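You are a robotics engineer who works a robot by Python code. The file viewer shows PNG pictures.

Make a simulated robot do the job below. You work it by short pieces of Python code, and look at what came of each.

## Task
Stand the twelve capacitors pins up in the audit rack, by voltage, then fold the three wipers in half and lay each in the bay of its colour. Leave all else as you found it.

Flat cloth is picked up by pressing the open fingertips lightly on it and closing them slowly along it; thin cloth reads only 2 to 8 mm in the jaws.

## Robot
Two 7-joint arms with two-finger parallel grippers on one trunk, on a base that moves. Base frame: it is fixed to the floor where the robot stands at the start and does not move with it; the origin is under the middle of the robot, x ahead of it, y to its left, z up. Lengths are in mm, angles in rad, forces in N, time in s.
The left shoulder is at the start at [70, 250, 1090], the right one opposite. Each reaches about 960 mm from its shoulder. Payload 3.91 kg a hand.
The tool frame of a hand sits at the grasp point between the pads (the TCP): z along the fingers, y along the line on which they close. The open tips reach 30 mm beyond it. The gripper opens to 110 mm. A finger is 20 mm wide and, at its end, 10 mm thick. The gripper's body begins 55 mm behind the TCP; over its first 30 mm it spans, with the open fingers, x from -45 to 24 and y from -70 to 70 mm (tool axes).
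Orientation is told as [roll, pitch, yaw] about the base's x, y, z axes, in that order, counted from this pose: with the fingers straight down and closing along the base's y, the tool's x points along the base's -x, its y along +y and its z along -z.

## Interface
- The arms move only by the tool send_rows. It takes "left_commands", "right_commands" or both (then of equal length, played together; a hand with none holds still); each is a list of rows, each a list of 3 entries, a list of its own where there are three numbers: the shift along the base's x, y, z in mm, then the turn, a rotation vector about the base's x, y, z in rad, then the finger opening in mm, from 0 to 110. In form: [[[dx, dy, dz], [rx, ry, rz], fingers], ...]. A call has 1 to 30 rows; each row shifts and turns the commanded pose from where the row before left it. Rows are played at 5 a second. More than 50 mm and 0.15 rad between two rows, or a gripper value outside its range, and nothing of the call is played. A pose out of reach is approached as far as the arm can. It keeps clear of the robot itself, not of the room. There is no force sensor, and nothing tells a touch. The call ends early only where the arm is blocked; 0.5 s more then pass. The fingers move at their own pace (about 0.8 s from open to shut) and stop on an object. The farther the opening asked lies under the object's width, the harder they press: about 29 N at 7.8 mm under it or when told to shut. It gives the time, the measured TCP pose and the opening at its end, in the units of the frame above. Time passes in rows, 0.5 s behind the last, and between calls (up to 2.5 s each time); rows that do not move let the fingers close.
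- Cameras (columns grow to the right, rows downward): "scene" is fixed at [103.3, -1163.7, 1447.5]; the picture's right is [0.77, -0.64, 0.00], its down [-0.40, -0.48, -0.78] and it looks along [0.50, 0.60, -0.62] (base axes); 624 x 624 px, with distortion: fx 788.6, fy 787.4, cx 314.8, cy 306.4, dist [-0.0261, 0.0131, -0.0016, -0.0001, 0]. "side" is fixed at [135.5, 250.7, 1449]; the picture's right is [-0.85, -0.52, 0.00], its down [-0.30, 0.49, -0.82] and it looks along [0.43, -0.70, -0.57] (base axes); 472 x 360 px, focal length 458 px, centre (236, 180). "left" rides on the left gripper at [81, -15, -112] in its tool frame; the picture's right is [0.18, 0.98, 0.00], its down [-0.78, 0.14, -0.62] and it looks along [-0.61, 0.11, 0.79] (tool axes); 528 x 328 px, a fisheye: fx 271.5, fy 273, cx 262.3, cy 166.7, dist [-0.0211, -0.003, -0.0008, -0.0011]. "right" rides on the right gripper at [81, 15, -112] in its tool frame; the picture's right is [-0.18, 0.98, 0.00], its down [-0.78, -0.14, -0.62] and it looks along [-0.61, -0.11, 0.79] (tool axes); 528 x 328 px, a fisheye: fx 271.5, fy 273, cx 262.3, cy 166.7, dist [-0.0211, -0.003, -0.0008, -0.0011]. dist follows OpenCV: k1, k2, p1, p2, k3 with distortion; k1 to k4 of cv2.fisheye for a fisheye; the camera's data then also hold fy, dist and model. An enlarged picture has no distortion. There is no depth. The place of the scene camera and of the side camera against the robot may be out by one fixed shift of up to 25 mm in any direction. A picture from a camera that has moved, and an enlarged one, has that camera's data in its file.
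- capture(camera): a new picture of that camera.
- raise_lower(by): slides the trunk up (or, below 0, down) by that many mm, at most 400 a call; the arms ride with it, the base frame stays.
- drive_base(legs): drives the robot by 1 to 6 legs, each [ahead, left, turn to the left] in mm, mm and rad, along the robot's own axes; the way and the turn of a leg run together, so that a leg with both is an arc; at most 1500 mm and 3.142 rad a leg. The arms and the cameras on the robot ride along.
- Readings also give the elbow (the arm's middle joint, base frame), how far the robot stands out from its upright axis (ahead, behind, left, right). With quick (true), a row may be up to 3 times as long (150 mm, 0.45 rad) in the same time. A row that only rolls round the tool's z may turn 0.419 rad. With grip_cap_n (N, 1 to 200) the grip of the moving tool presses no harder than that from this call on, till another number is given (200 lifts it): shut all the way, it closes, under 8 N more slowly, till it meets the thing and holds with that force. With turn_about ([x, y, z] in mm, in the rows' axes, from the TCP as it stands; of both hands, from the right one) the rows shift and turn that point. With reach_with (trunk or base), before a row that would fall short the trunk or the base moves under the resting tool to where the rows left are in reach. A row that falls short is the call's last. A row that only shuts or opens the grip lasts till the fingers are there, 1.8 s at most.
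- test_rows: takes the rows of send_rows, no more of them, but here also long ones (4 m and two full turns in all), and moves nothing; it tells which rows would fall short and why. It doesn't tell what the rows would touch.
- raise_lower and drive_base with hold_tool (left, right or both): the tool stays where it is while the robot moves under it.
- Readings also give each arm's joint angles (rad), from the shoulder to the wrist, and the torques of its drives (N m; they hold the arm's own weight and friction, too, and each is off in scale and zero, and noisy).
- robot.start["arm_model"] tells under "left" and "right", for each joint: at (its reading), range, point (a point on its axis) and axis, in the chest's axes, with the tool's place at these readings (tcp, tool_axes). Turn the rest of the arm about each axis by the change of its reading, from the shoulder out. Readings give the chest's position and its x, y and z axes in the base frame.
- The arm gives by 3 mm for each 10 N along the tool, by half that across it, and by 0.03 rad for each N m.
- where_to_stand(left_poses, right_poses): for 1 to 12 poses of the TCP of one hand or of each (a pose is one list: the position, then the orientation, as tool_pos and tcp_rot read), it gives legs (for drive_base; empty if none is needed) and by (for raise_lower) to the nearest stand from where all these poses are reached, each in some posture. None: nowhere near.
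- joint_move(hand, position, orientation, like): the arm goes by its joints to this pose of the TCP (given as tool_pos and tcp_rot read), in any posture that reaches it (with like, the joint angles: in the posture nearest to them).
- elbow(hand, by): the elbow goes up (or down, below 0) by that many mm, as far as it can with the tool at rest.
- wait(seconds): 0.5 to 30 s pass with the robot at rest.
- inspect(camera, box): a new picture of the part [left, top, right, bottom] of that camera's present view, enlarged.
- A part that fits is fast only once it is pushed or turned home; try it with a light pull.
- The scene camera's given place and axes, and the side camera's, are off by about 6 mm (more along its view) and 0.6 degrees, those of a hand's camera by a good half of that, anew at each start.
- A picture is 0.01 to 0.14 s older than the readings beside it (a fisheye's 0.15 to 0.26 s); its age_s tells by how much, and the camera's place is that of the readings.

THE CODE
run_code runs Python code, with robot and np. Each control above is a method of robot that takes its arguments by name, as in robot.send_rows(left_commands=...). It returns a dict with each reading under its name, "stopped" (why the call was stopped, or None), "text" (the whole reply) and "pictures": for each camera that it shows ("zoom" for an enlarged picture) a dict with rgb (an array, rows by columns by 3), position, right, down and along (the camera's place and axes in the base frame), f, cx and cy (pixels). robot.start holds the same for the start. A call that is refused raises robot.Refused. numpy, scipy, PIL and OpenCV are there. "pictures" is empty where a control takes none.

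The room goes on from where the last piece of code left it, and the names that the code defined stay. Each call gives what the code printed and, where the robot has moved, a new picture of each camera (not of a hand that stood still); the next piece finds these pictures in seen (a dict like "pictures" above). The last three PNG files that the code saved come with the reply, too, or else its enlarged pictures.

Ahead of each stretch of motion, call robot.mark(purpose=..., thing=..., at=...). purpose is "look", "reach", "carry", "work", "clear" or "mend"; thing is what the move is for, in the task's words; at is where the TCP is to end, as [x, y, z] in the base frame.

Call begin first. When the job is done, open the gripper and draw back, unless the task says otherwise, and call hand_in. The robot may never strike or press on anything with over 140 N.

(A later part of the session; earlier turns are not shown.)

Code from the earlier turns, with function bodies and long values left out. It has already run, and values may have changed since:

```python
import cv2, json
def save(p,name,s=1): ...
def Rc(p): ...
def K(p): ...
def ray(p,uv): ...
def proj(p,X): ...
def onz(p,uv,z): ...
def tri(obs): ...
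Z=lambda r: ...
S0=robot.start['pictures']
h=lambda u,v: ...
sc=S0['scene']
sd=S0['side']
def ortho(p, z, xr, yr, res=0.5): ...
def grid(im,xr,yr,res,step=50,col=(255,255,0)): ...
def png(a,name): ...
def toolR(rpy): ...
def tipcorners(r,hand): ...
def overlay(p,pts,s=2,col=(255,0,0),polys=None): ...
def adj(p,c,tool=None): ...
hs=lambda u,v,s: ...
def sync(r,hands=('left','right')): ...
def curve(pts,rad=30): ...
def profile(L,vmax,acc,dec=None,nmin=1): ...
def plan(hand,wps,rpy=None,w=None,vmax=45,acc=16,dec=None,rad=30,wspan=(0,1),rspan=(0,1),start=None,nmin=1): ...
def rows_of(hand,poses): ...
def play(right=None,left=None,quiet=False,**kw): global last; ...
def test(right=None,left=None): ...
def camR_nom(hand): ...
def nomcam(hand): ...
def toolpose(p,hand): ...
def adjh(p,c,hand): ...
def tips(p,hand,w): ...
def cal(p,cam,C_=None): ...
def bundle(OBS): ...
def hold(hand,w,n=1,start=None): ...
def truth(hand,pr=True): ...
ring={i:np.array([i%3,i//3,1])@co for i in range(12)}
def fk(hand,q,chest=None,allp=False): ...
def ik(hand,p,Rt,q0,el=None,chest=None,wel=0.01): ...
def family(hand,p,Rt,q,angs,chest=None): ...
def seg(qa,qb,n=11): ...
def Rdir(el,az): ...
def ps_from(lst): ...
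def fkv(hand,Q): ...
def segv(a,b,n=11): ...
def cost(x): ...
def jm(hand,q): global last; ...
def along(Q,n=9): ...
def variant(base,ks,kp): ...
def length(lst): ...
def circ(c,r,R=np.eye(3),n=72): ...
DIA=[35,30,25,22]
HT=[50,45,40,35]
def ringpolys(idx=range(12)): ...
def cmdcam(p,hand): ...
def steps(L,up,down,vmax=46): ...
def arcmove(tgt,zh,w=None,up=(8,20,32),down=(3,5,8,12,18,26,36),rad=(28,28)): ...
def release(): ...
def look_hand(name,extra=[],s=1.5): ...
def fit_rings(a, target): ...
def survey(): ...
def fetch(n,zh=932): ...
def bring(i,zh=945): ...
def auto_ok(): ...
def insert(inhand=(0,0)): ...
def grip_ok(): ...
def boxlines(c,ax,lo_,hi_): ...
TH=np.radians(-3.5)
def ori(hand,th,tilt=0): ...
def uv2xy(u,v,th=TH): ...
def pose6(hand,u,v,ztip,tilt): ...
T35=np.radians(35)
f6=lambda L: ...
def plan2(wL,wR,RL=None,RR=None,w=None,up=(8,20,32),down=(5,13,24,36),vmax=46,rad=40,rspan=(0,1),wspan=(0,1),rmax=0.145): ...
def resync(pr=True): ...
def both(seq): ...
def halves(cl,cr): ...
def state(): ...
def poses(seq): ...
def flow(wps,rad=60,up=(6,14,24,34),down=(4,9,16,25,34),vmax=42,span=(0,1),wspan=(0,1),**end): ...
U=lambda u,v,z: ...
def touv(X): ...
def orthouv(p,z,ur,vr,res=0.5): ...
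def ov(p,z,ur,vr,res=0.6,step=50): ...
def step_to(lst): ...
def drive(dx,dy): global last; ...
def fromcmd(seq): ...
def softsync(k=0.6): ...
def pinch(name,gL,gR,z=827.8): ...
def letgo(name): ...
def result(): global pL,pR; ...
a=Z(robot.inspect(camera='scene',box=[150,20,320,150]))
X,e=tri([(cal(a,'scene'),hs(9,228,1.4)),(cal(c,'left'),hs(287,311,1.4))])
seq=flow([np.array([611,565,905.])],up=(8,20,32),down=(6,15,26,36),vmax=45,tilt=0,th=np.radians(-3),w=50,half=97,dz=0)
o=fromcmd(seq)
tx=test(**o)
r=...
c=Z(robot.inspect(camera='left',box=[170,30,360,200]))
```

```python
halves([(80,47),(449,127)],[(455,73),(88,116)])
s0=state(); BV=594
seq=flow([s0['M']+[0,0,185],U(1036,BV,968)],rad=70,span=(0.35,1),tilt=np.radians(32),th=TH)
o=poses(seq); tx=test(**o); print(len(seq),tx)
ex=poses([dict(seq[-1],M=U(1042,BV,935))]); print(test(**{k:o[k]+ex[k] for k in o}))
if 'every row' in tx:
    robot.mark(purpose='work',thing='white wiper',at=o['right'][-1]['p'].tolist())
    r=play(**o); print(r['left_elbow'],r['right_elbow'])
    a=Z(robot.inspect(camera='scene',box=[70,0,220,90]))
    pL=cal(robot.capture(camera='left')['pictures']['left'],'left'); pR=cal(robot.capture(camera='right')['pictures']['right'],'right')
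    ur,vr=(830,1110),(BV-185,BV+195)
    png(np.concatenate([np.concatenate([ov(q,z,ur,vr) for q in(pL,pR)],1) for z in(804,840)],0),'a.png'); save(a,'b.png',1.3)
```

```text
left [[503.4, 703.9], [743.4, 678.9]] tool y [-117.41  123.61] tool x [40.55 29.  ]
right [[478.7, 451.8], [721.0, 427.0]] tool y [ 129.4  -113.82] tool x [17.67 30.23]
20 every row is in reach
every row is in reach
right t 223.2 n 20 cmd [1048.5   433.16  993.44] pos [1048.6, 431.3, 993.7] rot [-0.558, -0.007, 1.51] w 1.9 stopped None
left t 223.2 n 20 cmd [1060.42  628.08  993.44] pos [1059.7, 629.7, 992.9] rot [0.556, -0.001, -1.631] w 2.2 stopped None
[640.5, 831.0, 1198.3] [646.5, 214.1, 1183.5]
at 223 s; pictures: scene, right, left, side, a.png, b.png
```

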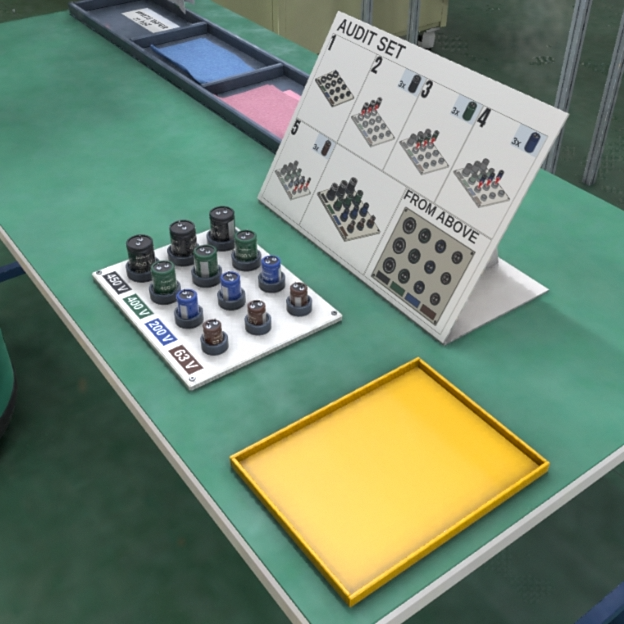

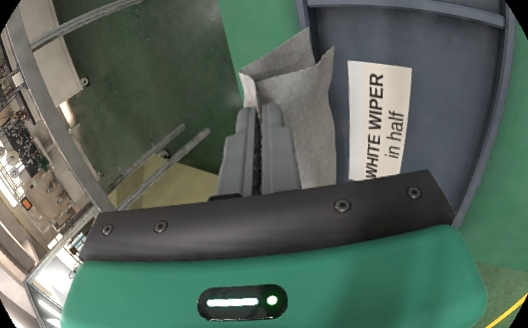

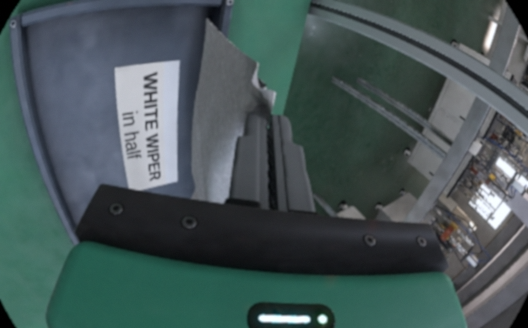

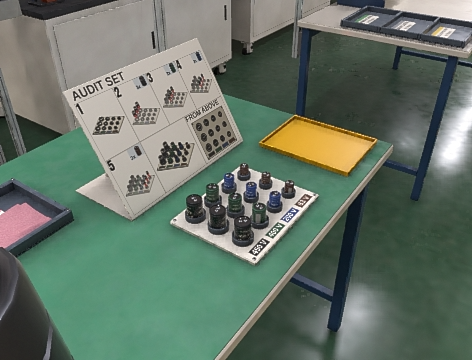

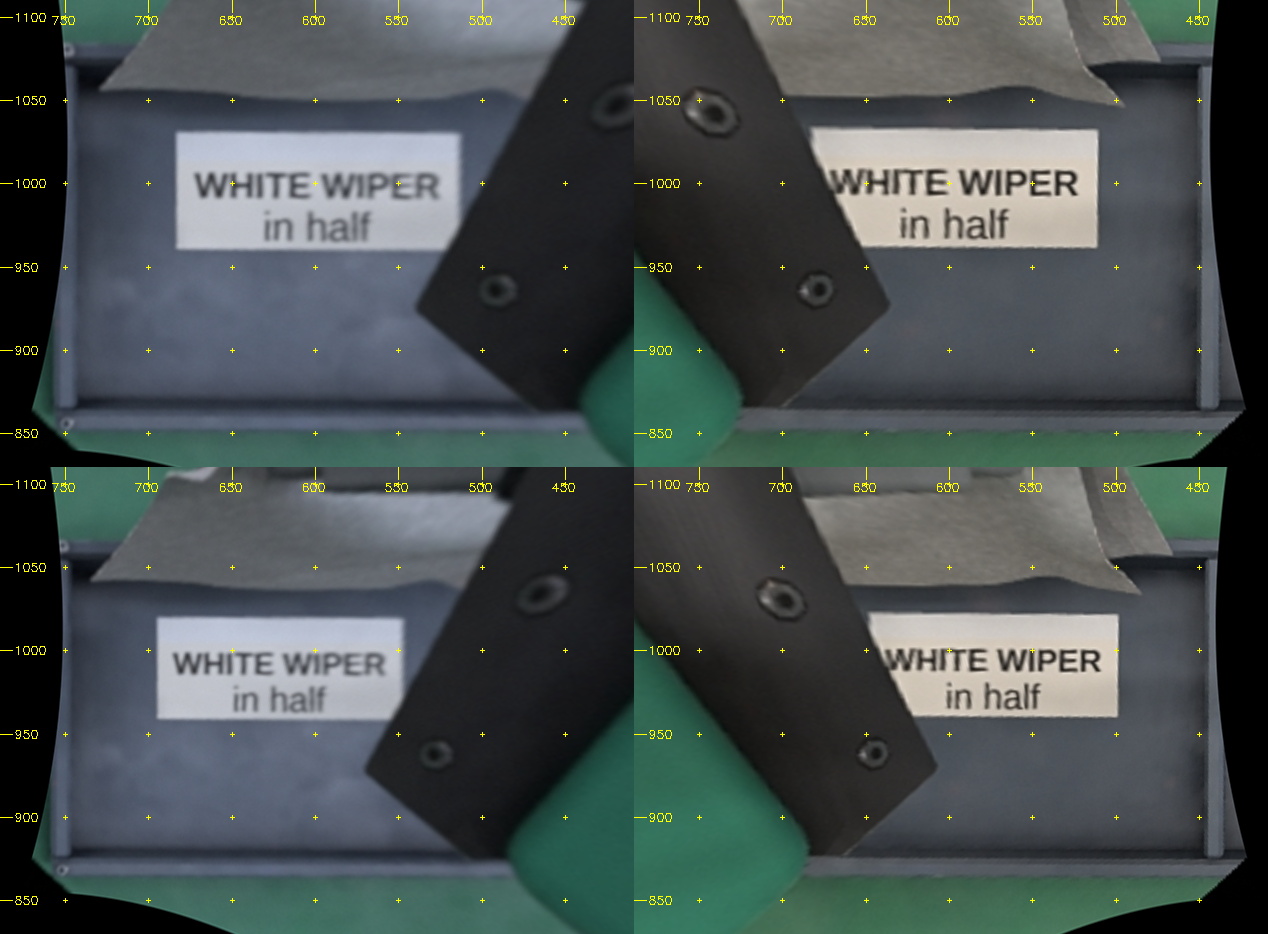

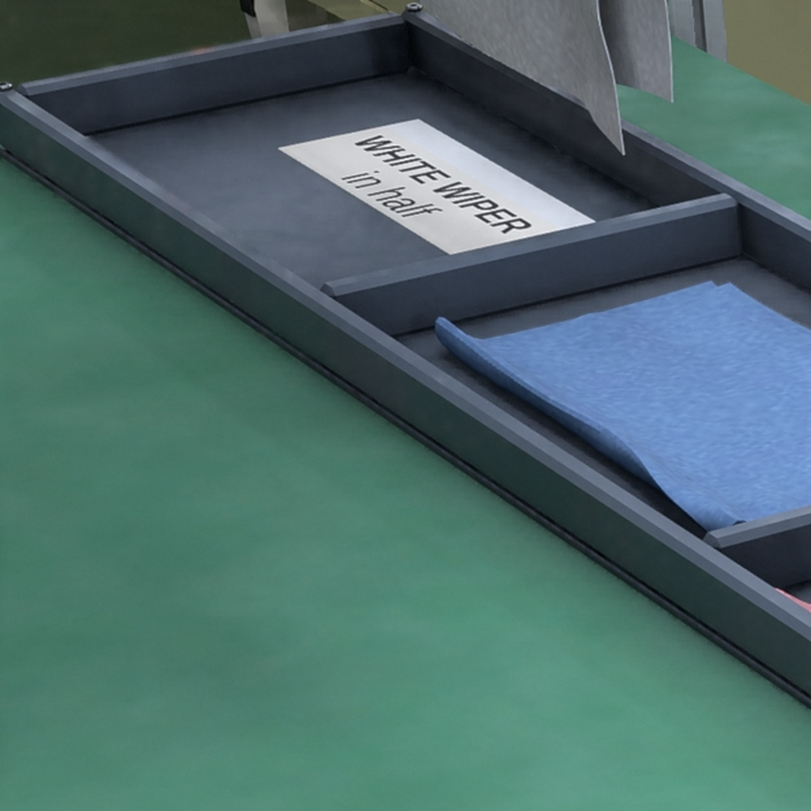

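```python
sz=cal(a,'scene')
for nm,us,pp,uh in [('near R',(623,155),pR,(333.5,46)),('far R',(673,102),pR,(309.5,27))]:
    X,e=tri([(sz,hs(*us,1.3)),(pp,uh)]); print(nm,touv(X),e)
for z in(840,845,850): print(z,touv(onz(pL,[(207,18)],z)))
b=Z(robot.inspect(camera='right',box=[215,10,365,160])); c=Z(robot.inspect(camera='left',box=[165,0,315,150]))
```

```text
near R [[1034.43  485.83  838.52]] [0.2, 0.2]
far R [[1046.36  461.31  864.29]] [0.8, 0.8]
840 [[1042.86  734.62  840.  ]]
845 [[1040.85  735.38  845.  ]]
850 [[1038.84  736.13  850.  ]]
at 223 s; pictures: 349_zoom.png, 350_zoom.png
```

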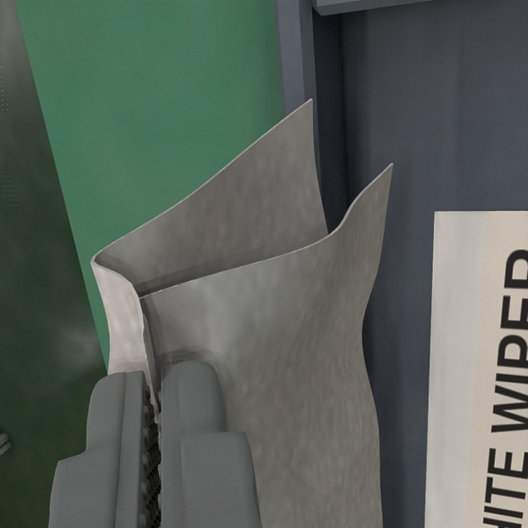

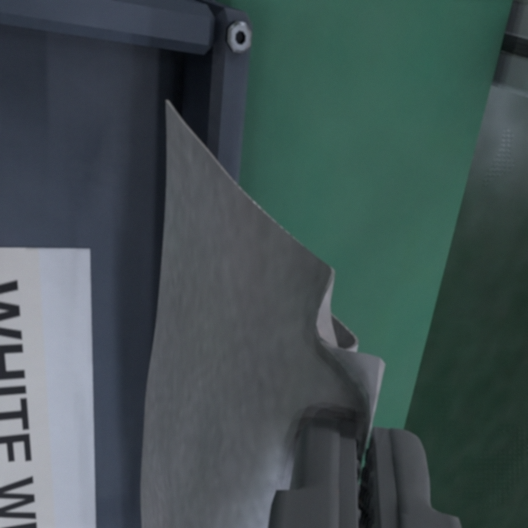

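```python
BV=592.5
seq=flow([U(1044,BV,942),U(1029,BV,925),U(1017,BV,906),U(966,BV,863),U(917,BV,819)],rad=[7,8,12,30],up=(5,9),down=(4,8,12),vmax=12,tilt=T35)
o=poses(seq); tx=test(**o); print(len(seq),tx)
if 'every row' in tx:
    robot.mark(purpose='carry',thing='white wiper',at=o['right'][-1]['p'].tolist())
    r=play(**o)
    b=Z(robot.inspect(camera='right',box=[100,10,340,200])); c=Z(robot.inspect(camera='left',box=[190,10,430,200]))
    result(); save(b,'b.png',1.3); save(c,'c.png',1.3)
```

```text
19 every row is in reach
right t 227.7 n 19 cmd [928.32 439.   843.57] pos [927.2, 439.4, 843.3] rot [-0.607, 0.003, 1.513] w 1.9 stopped None
left t 227.7 n 19 cmd [940.25 633.92 843.57] pos [939.2, 635.3, 840.6] rot [0.613, -0.001, -1.635] w 2.2 stopped None
at 228 s; pictures: scene, right, left, side, a.png, b.png, c.png
```

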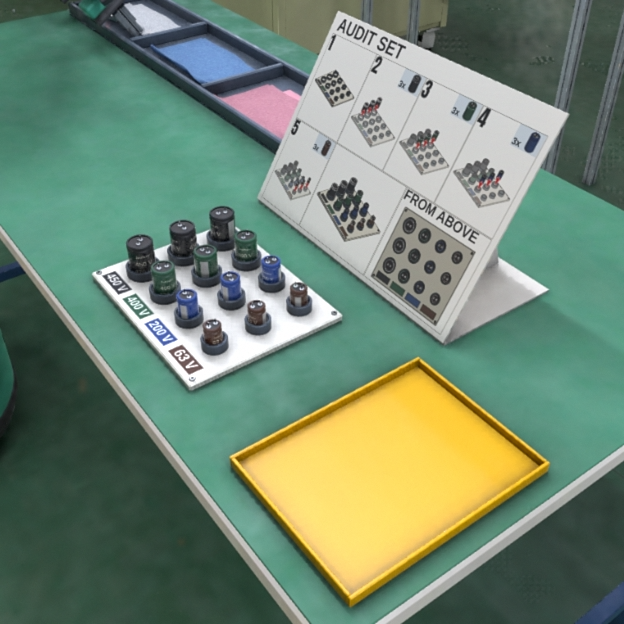

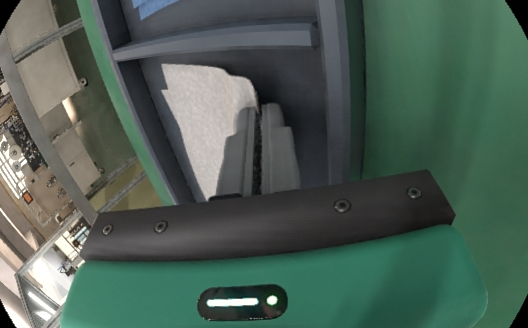

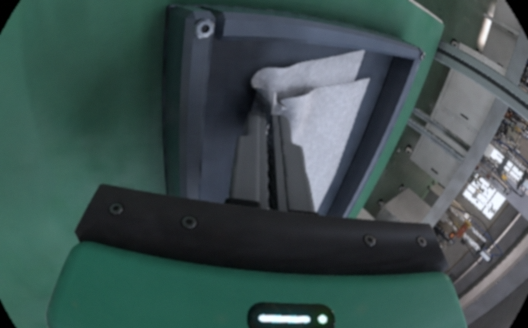

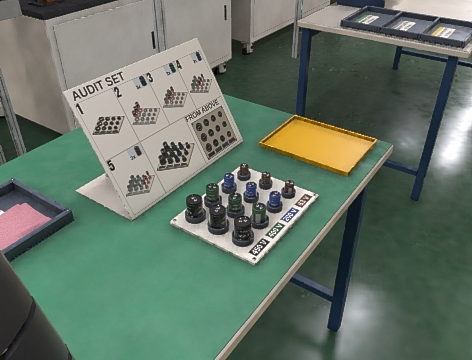

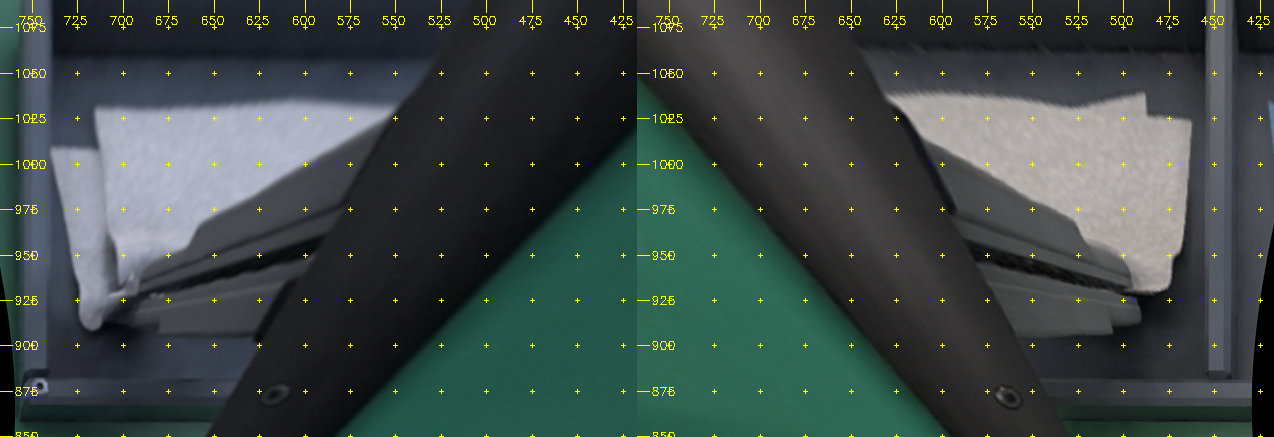

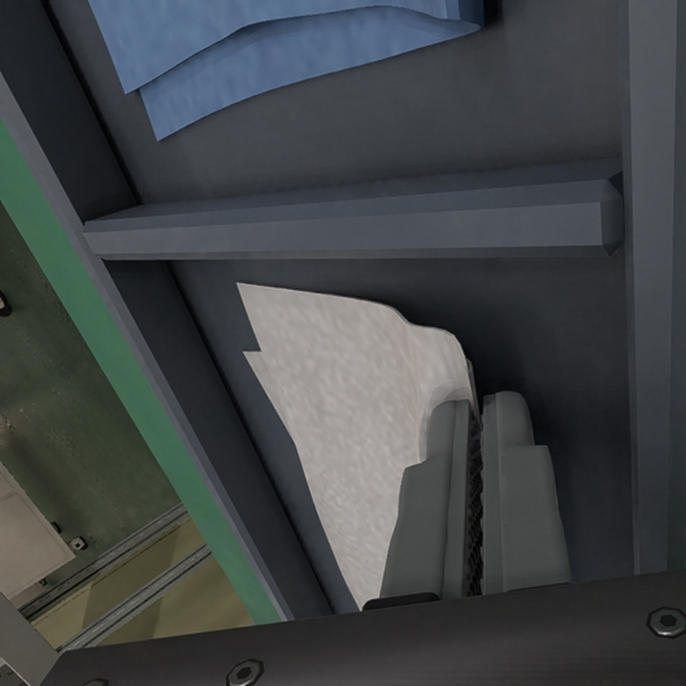

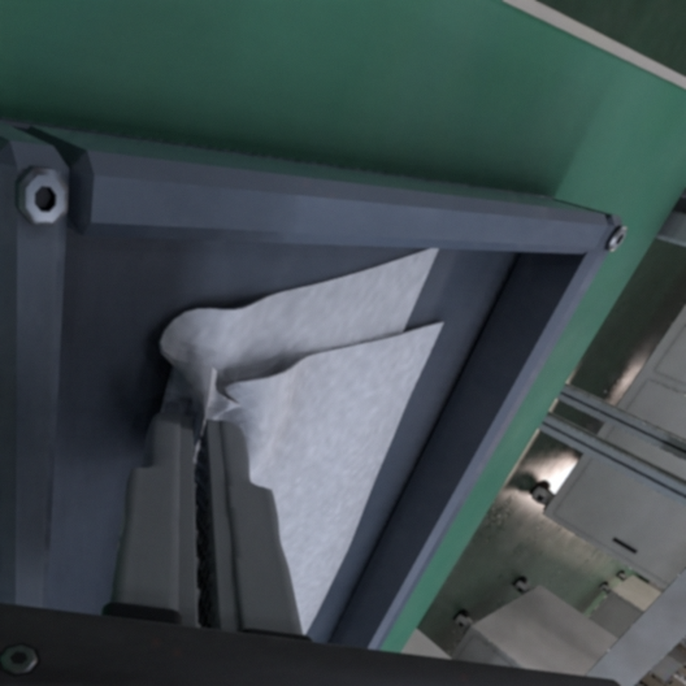

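```python
def lpull(lst):
    s0=state(); tR=s0['M']-np.array([-np.sin(s0['th'])*s0['half'],np.cos(s0['th'])*s0['half'],s0['dz']]); tL=2*s0['M']-tR; out=[]
    for du,dz in lst:
        l=tL+np.r_[uv2xy(du,0),dz]; d=l-tR; s=dict(s0); s['M']=(l+tR)/2; s['th']=-np.arctan2(d[0],d[1]); s['half']=np.hypot(d[0],d[1])/2; s['dz']=d[2]/2; out.append(s)
    return out
o=poses(lpull([(-3,3),(-7,7),(-11,10),(-13,11)]))
robot.mark(purpose='work',thing='white wiper',at=o['left'][-1]['p'].tolist())
r=play(**o)
b=Z(robot.inspect(camera='right',box=[100,10,340,200])); c=Z(robot.inspect(camera='left',box=[190,10,430,200]))
result(); save(b,'b.png',1.3); save(c,'c.png',1.3)
```

```text
right t 229.0 n 4 cmd [928.29 437.86 843.57] pos [927.6, 437.5, 844.9] rot [-0.612, 0.001, 1.575] w 1.9 stopped None
left t 229.0 n 4 cmd [927.24 633.57 854.57] pos [925.5, 633.3, 853.0] rot [0.61, -0.005, -1.568] w 2.2 stopped None
at 229 s; pictures: scene, right, left, side, a.png, b.png, c.png
```

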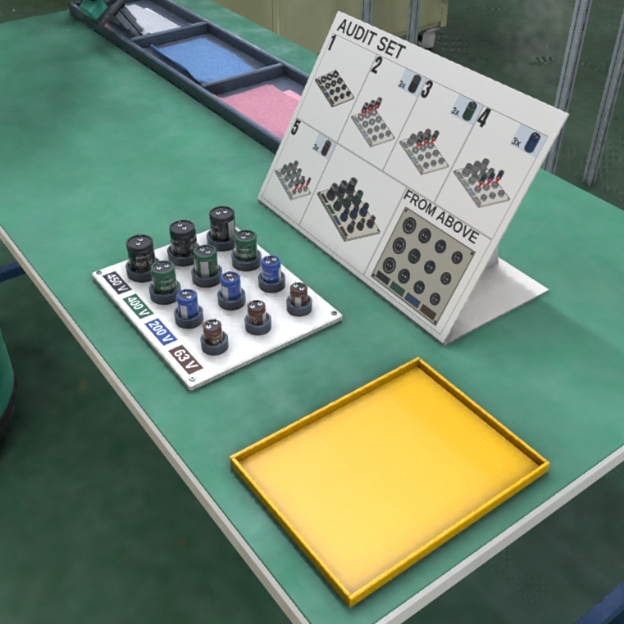

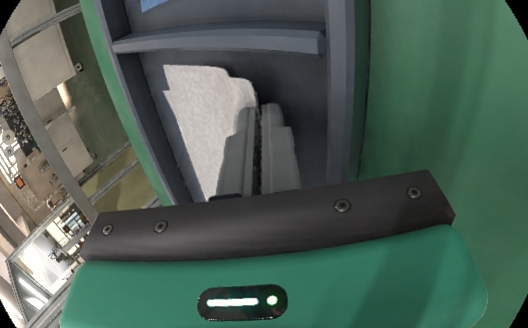

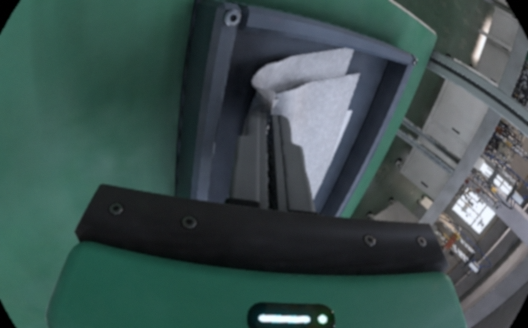

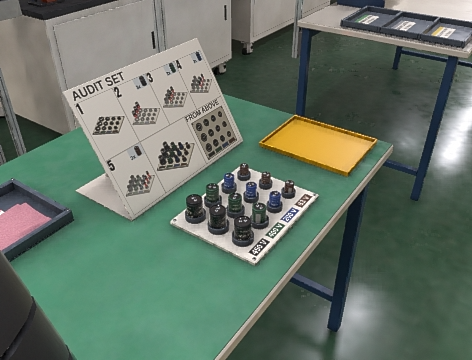

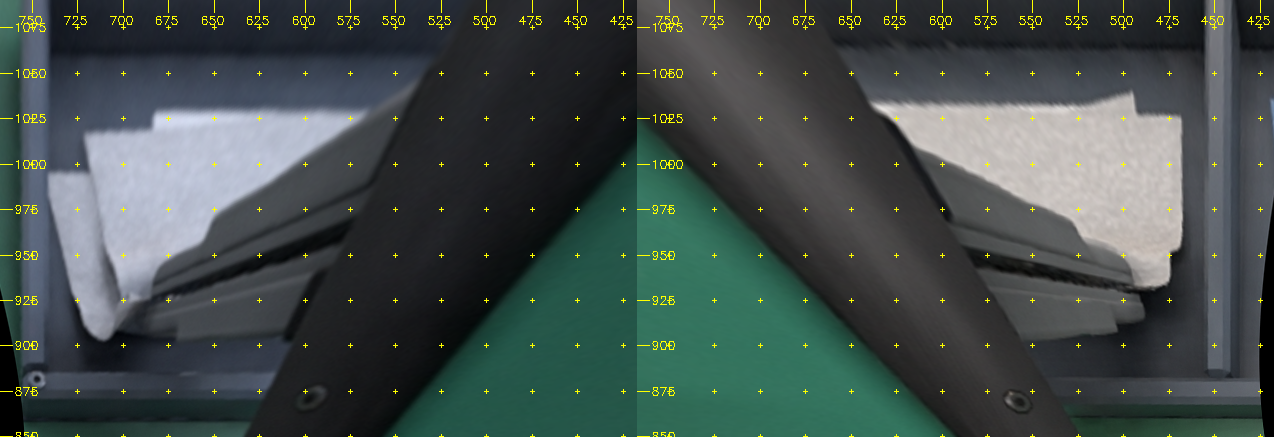

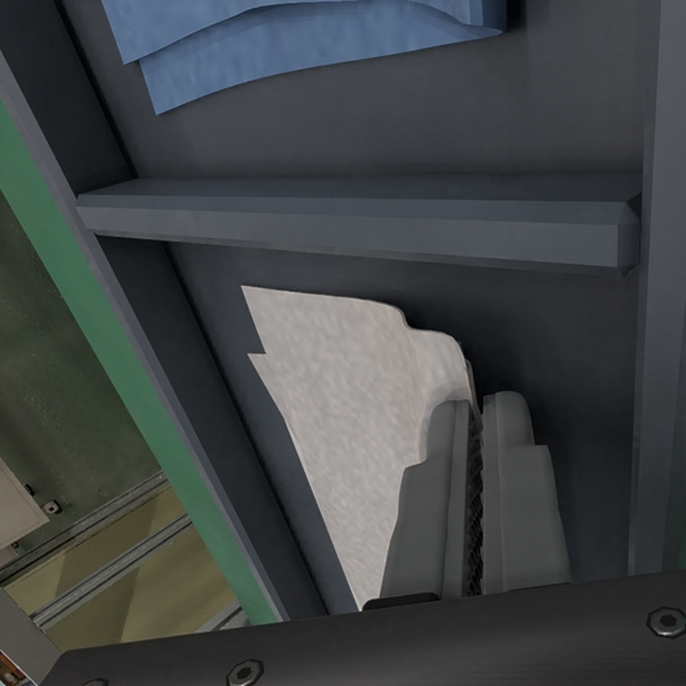

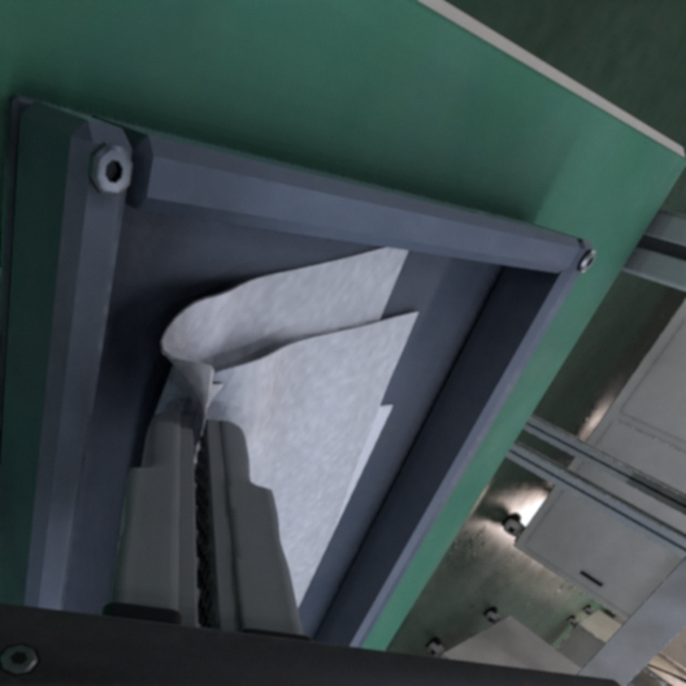

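```python
s0=state(); seq=[]
for du,dz,w in [(0,0,6),(0,0,12),(0,0,15),(-2,4,15),(-8,13,16),(-17,27,18),(-28,46,22),(-38,66,28),(-43,82,34),(-44,88,36)]:
    s=dict(s0); s['M']=s0['M']+np.r_[uv2xy(du,0),dz]; s['w']=w; seq.append(s)
o=poses(seq)
robot.mark(purpose='clear',thing='white wiper',at=o['right'][-1]['p'].tolist())
r=play(**o); result()
a=Z(robot.inspect(camera='scene',box=[70,0,220,90])); save(a,'b.png',1.4)
c=Z(robot.inspect(camera='left',box=[185,0,345,120])); save(c,'c.png',1.4)
```

```text
right t 236.6 n 10 cmd [884.38 440.55 931.57] pos [883.3, 440.2, 931.3] rot [-0.611, -0.002, 1.573] w 38.5 stopped None
left t 236.6 n 10 cmd [883.32 636.26 942.57] pos [882.8, 637.6, 940.5] rot [0.608, -0.001, -1.568] w 36.7 stopped None
at 237 s; pictures: scene, right, left, side, a.png, b.png, c.png
```

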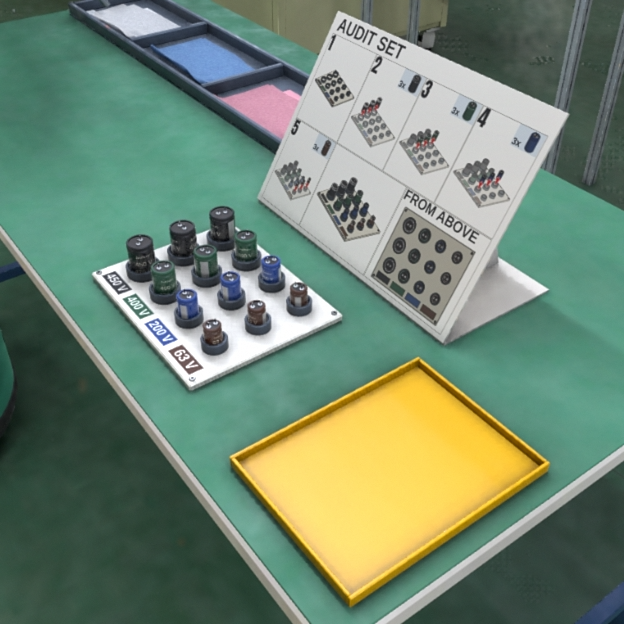

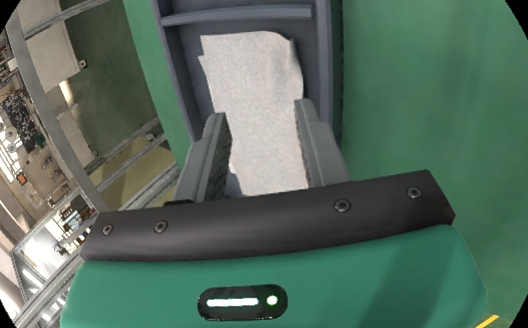

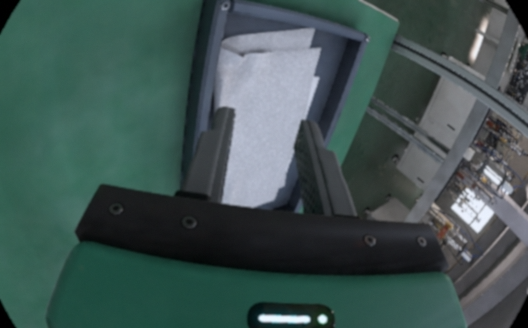

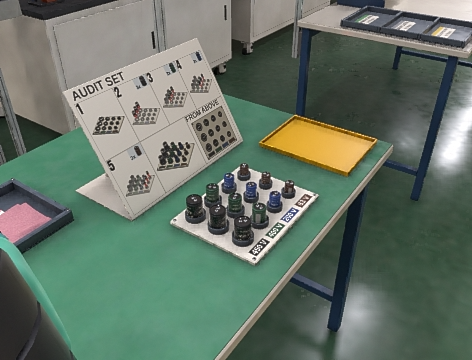

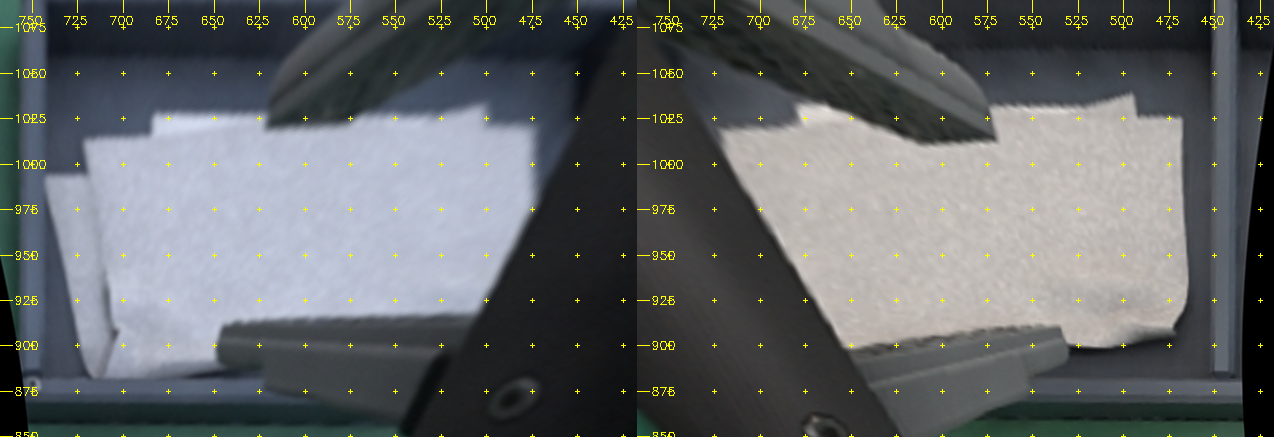

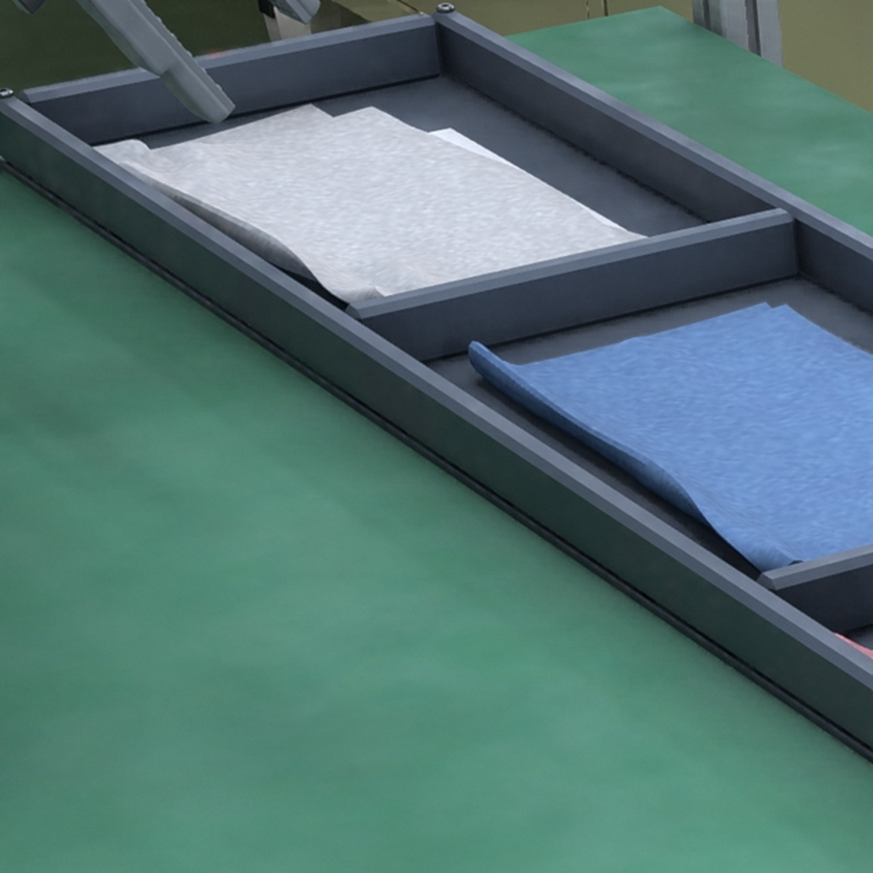

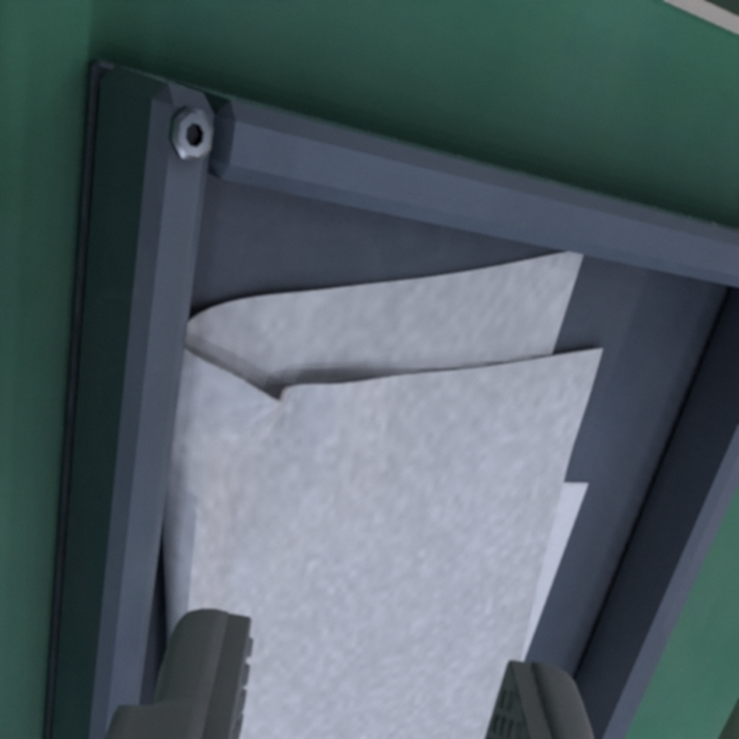

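```python
seq=flow([U(730,BV,965)],up=(8,20,32),down=(6,15,26),w=100,dz=0,tilt=np.radians(15))
o=poses(seq); tx=test(**o); print(len(seq),tx)
if 'every row' in tx:
    robot.mark(purpose='clear',thing='white wiper',at=o['right'][-1]['p'].tolist())
    r=play(**o)
a=Z(robot.inspect(camera='scene',box=[85,185,350,400])); png(overlay(cal(a,'scene'),None,1.5,polys=[circ(ring[i]+[0,0,HT[i//3]-14],DIA[i//3]/2) for i in range(12)]),'a.png')
b=Z(robot.inspect(camera='scene',box=[65,0,325,160])); save(b,'b.png',1.5)
c=Z(robot.inspect(camera='side',box=[0,165,100,265])); save(c,'c.png',1.5)
```

```text
7 every row is in reach
right t 239.4 n 7 cmd [757.57 448.93 993.98] pos [756.3, 446.9, 994.5] rot [-0.259, 0.002, 1.579] w 99.5 stopped None
left t 239.4 n 7 cmd [756.52 644.64 993.98] pos [756.3, 643.7, 992.7] rot [0.261, 0.003, -1.57] w 99.7 stopped None
at 239 s; pictures: scene, right, left, side, a.png, b.png, c.png
```

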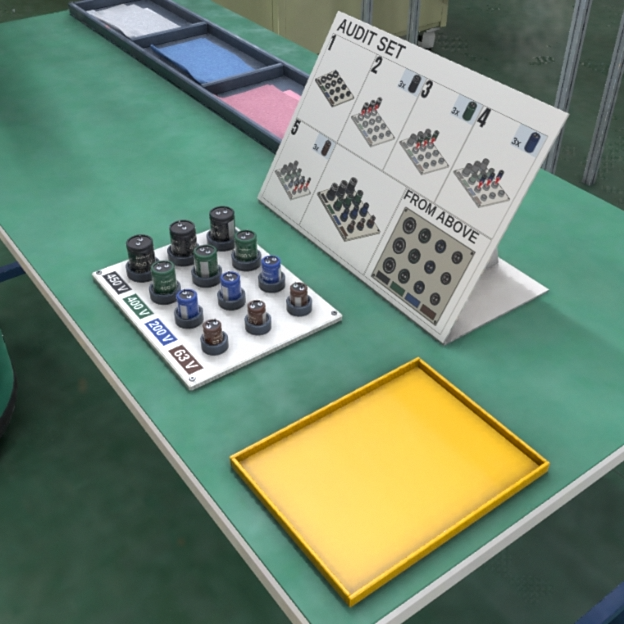

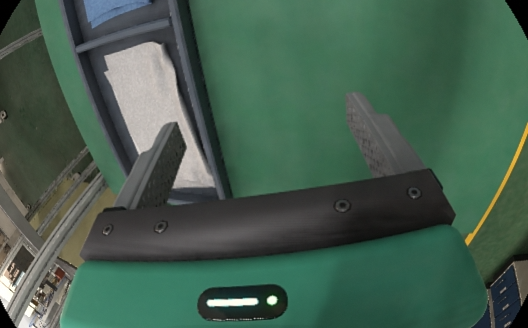

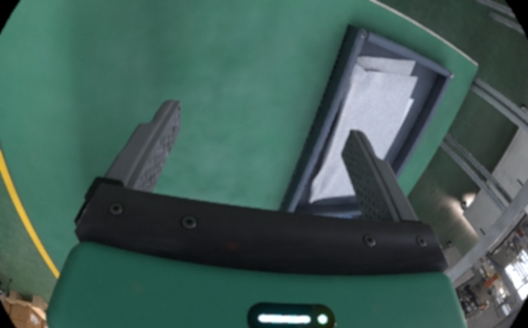

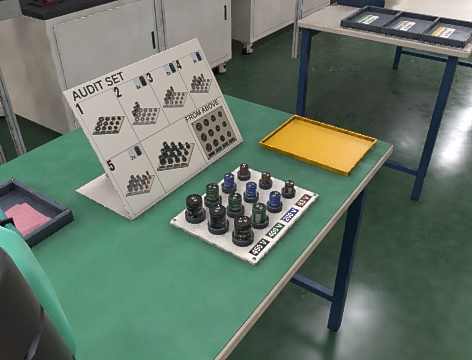

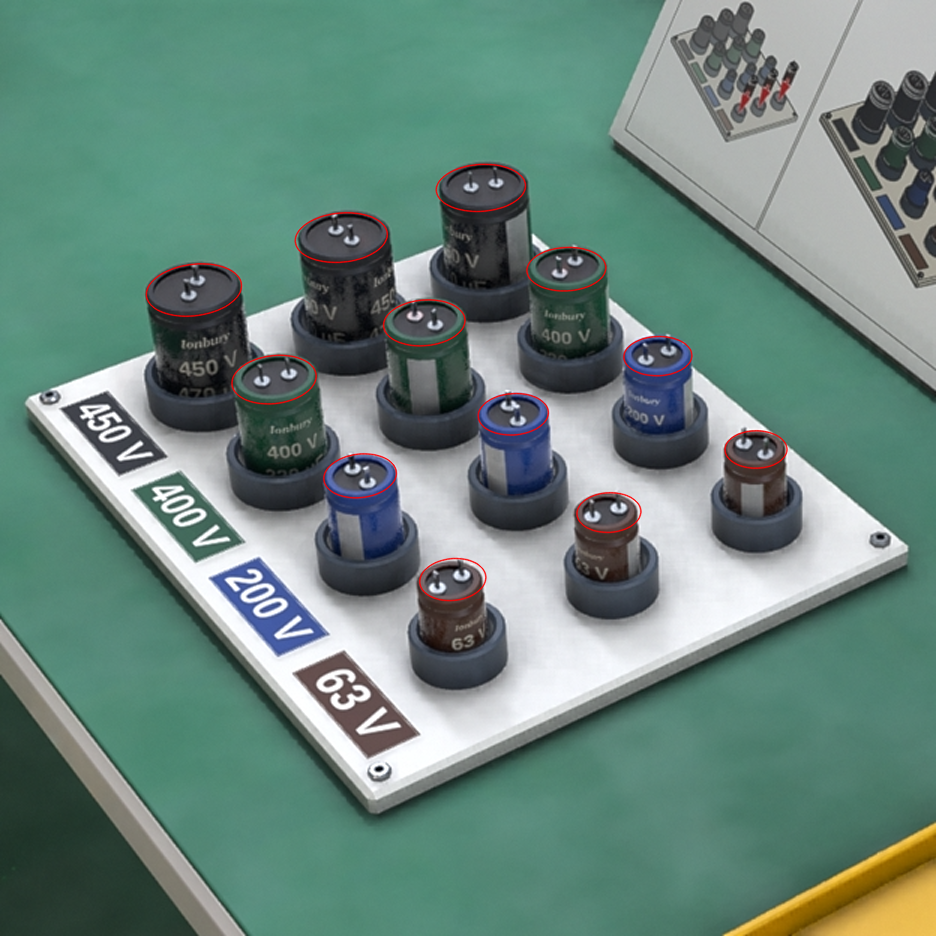

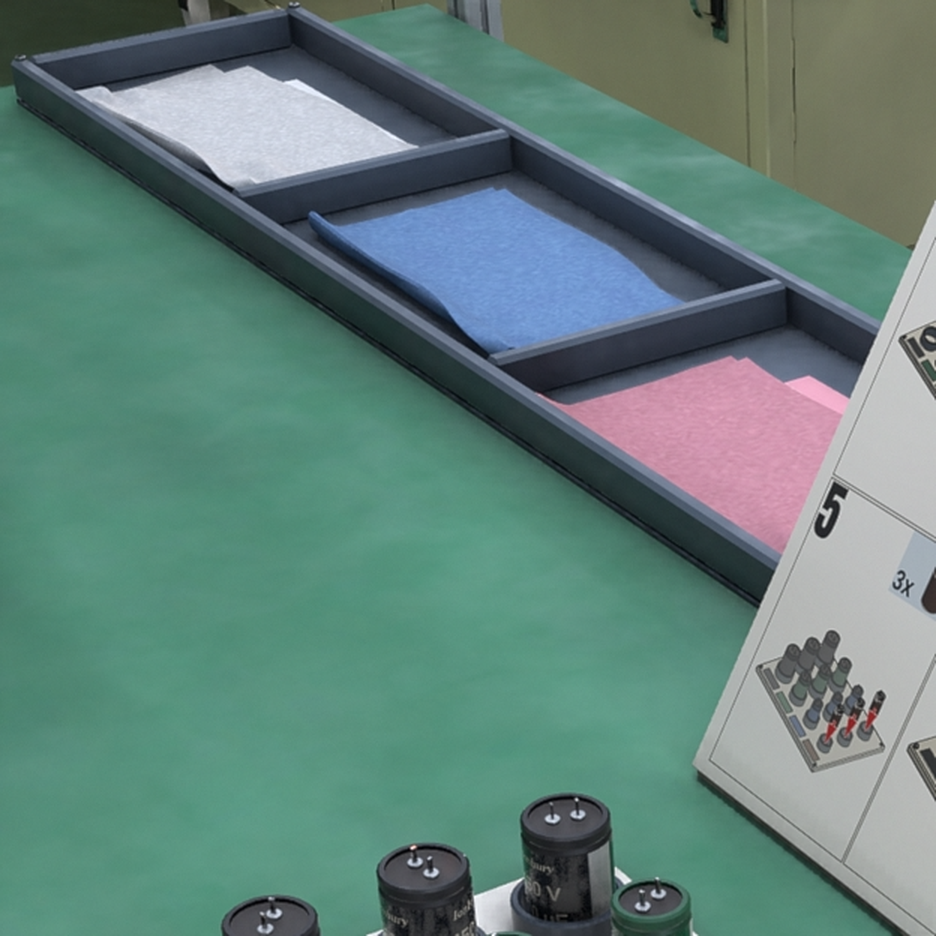

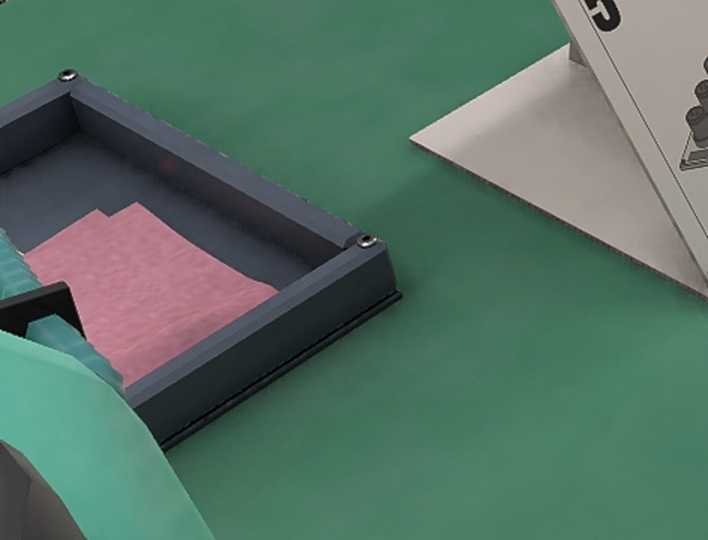

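Request:
hand_in()

```text
Handed in.
```

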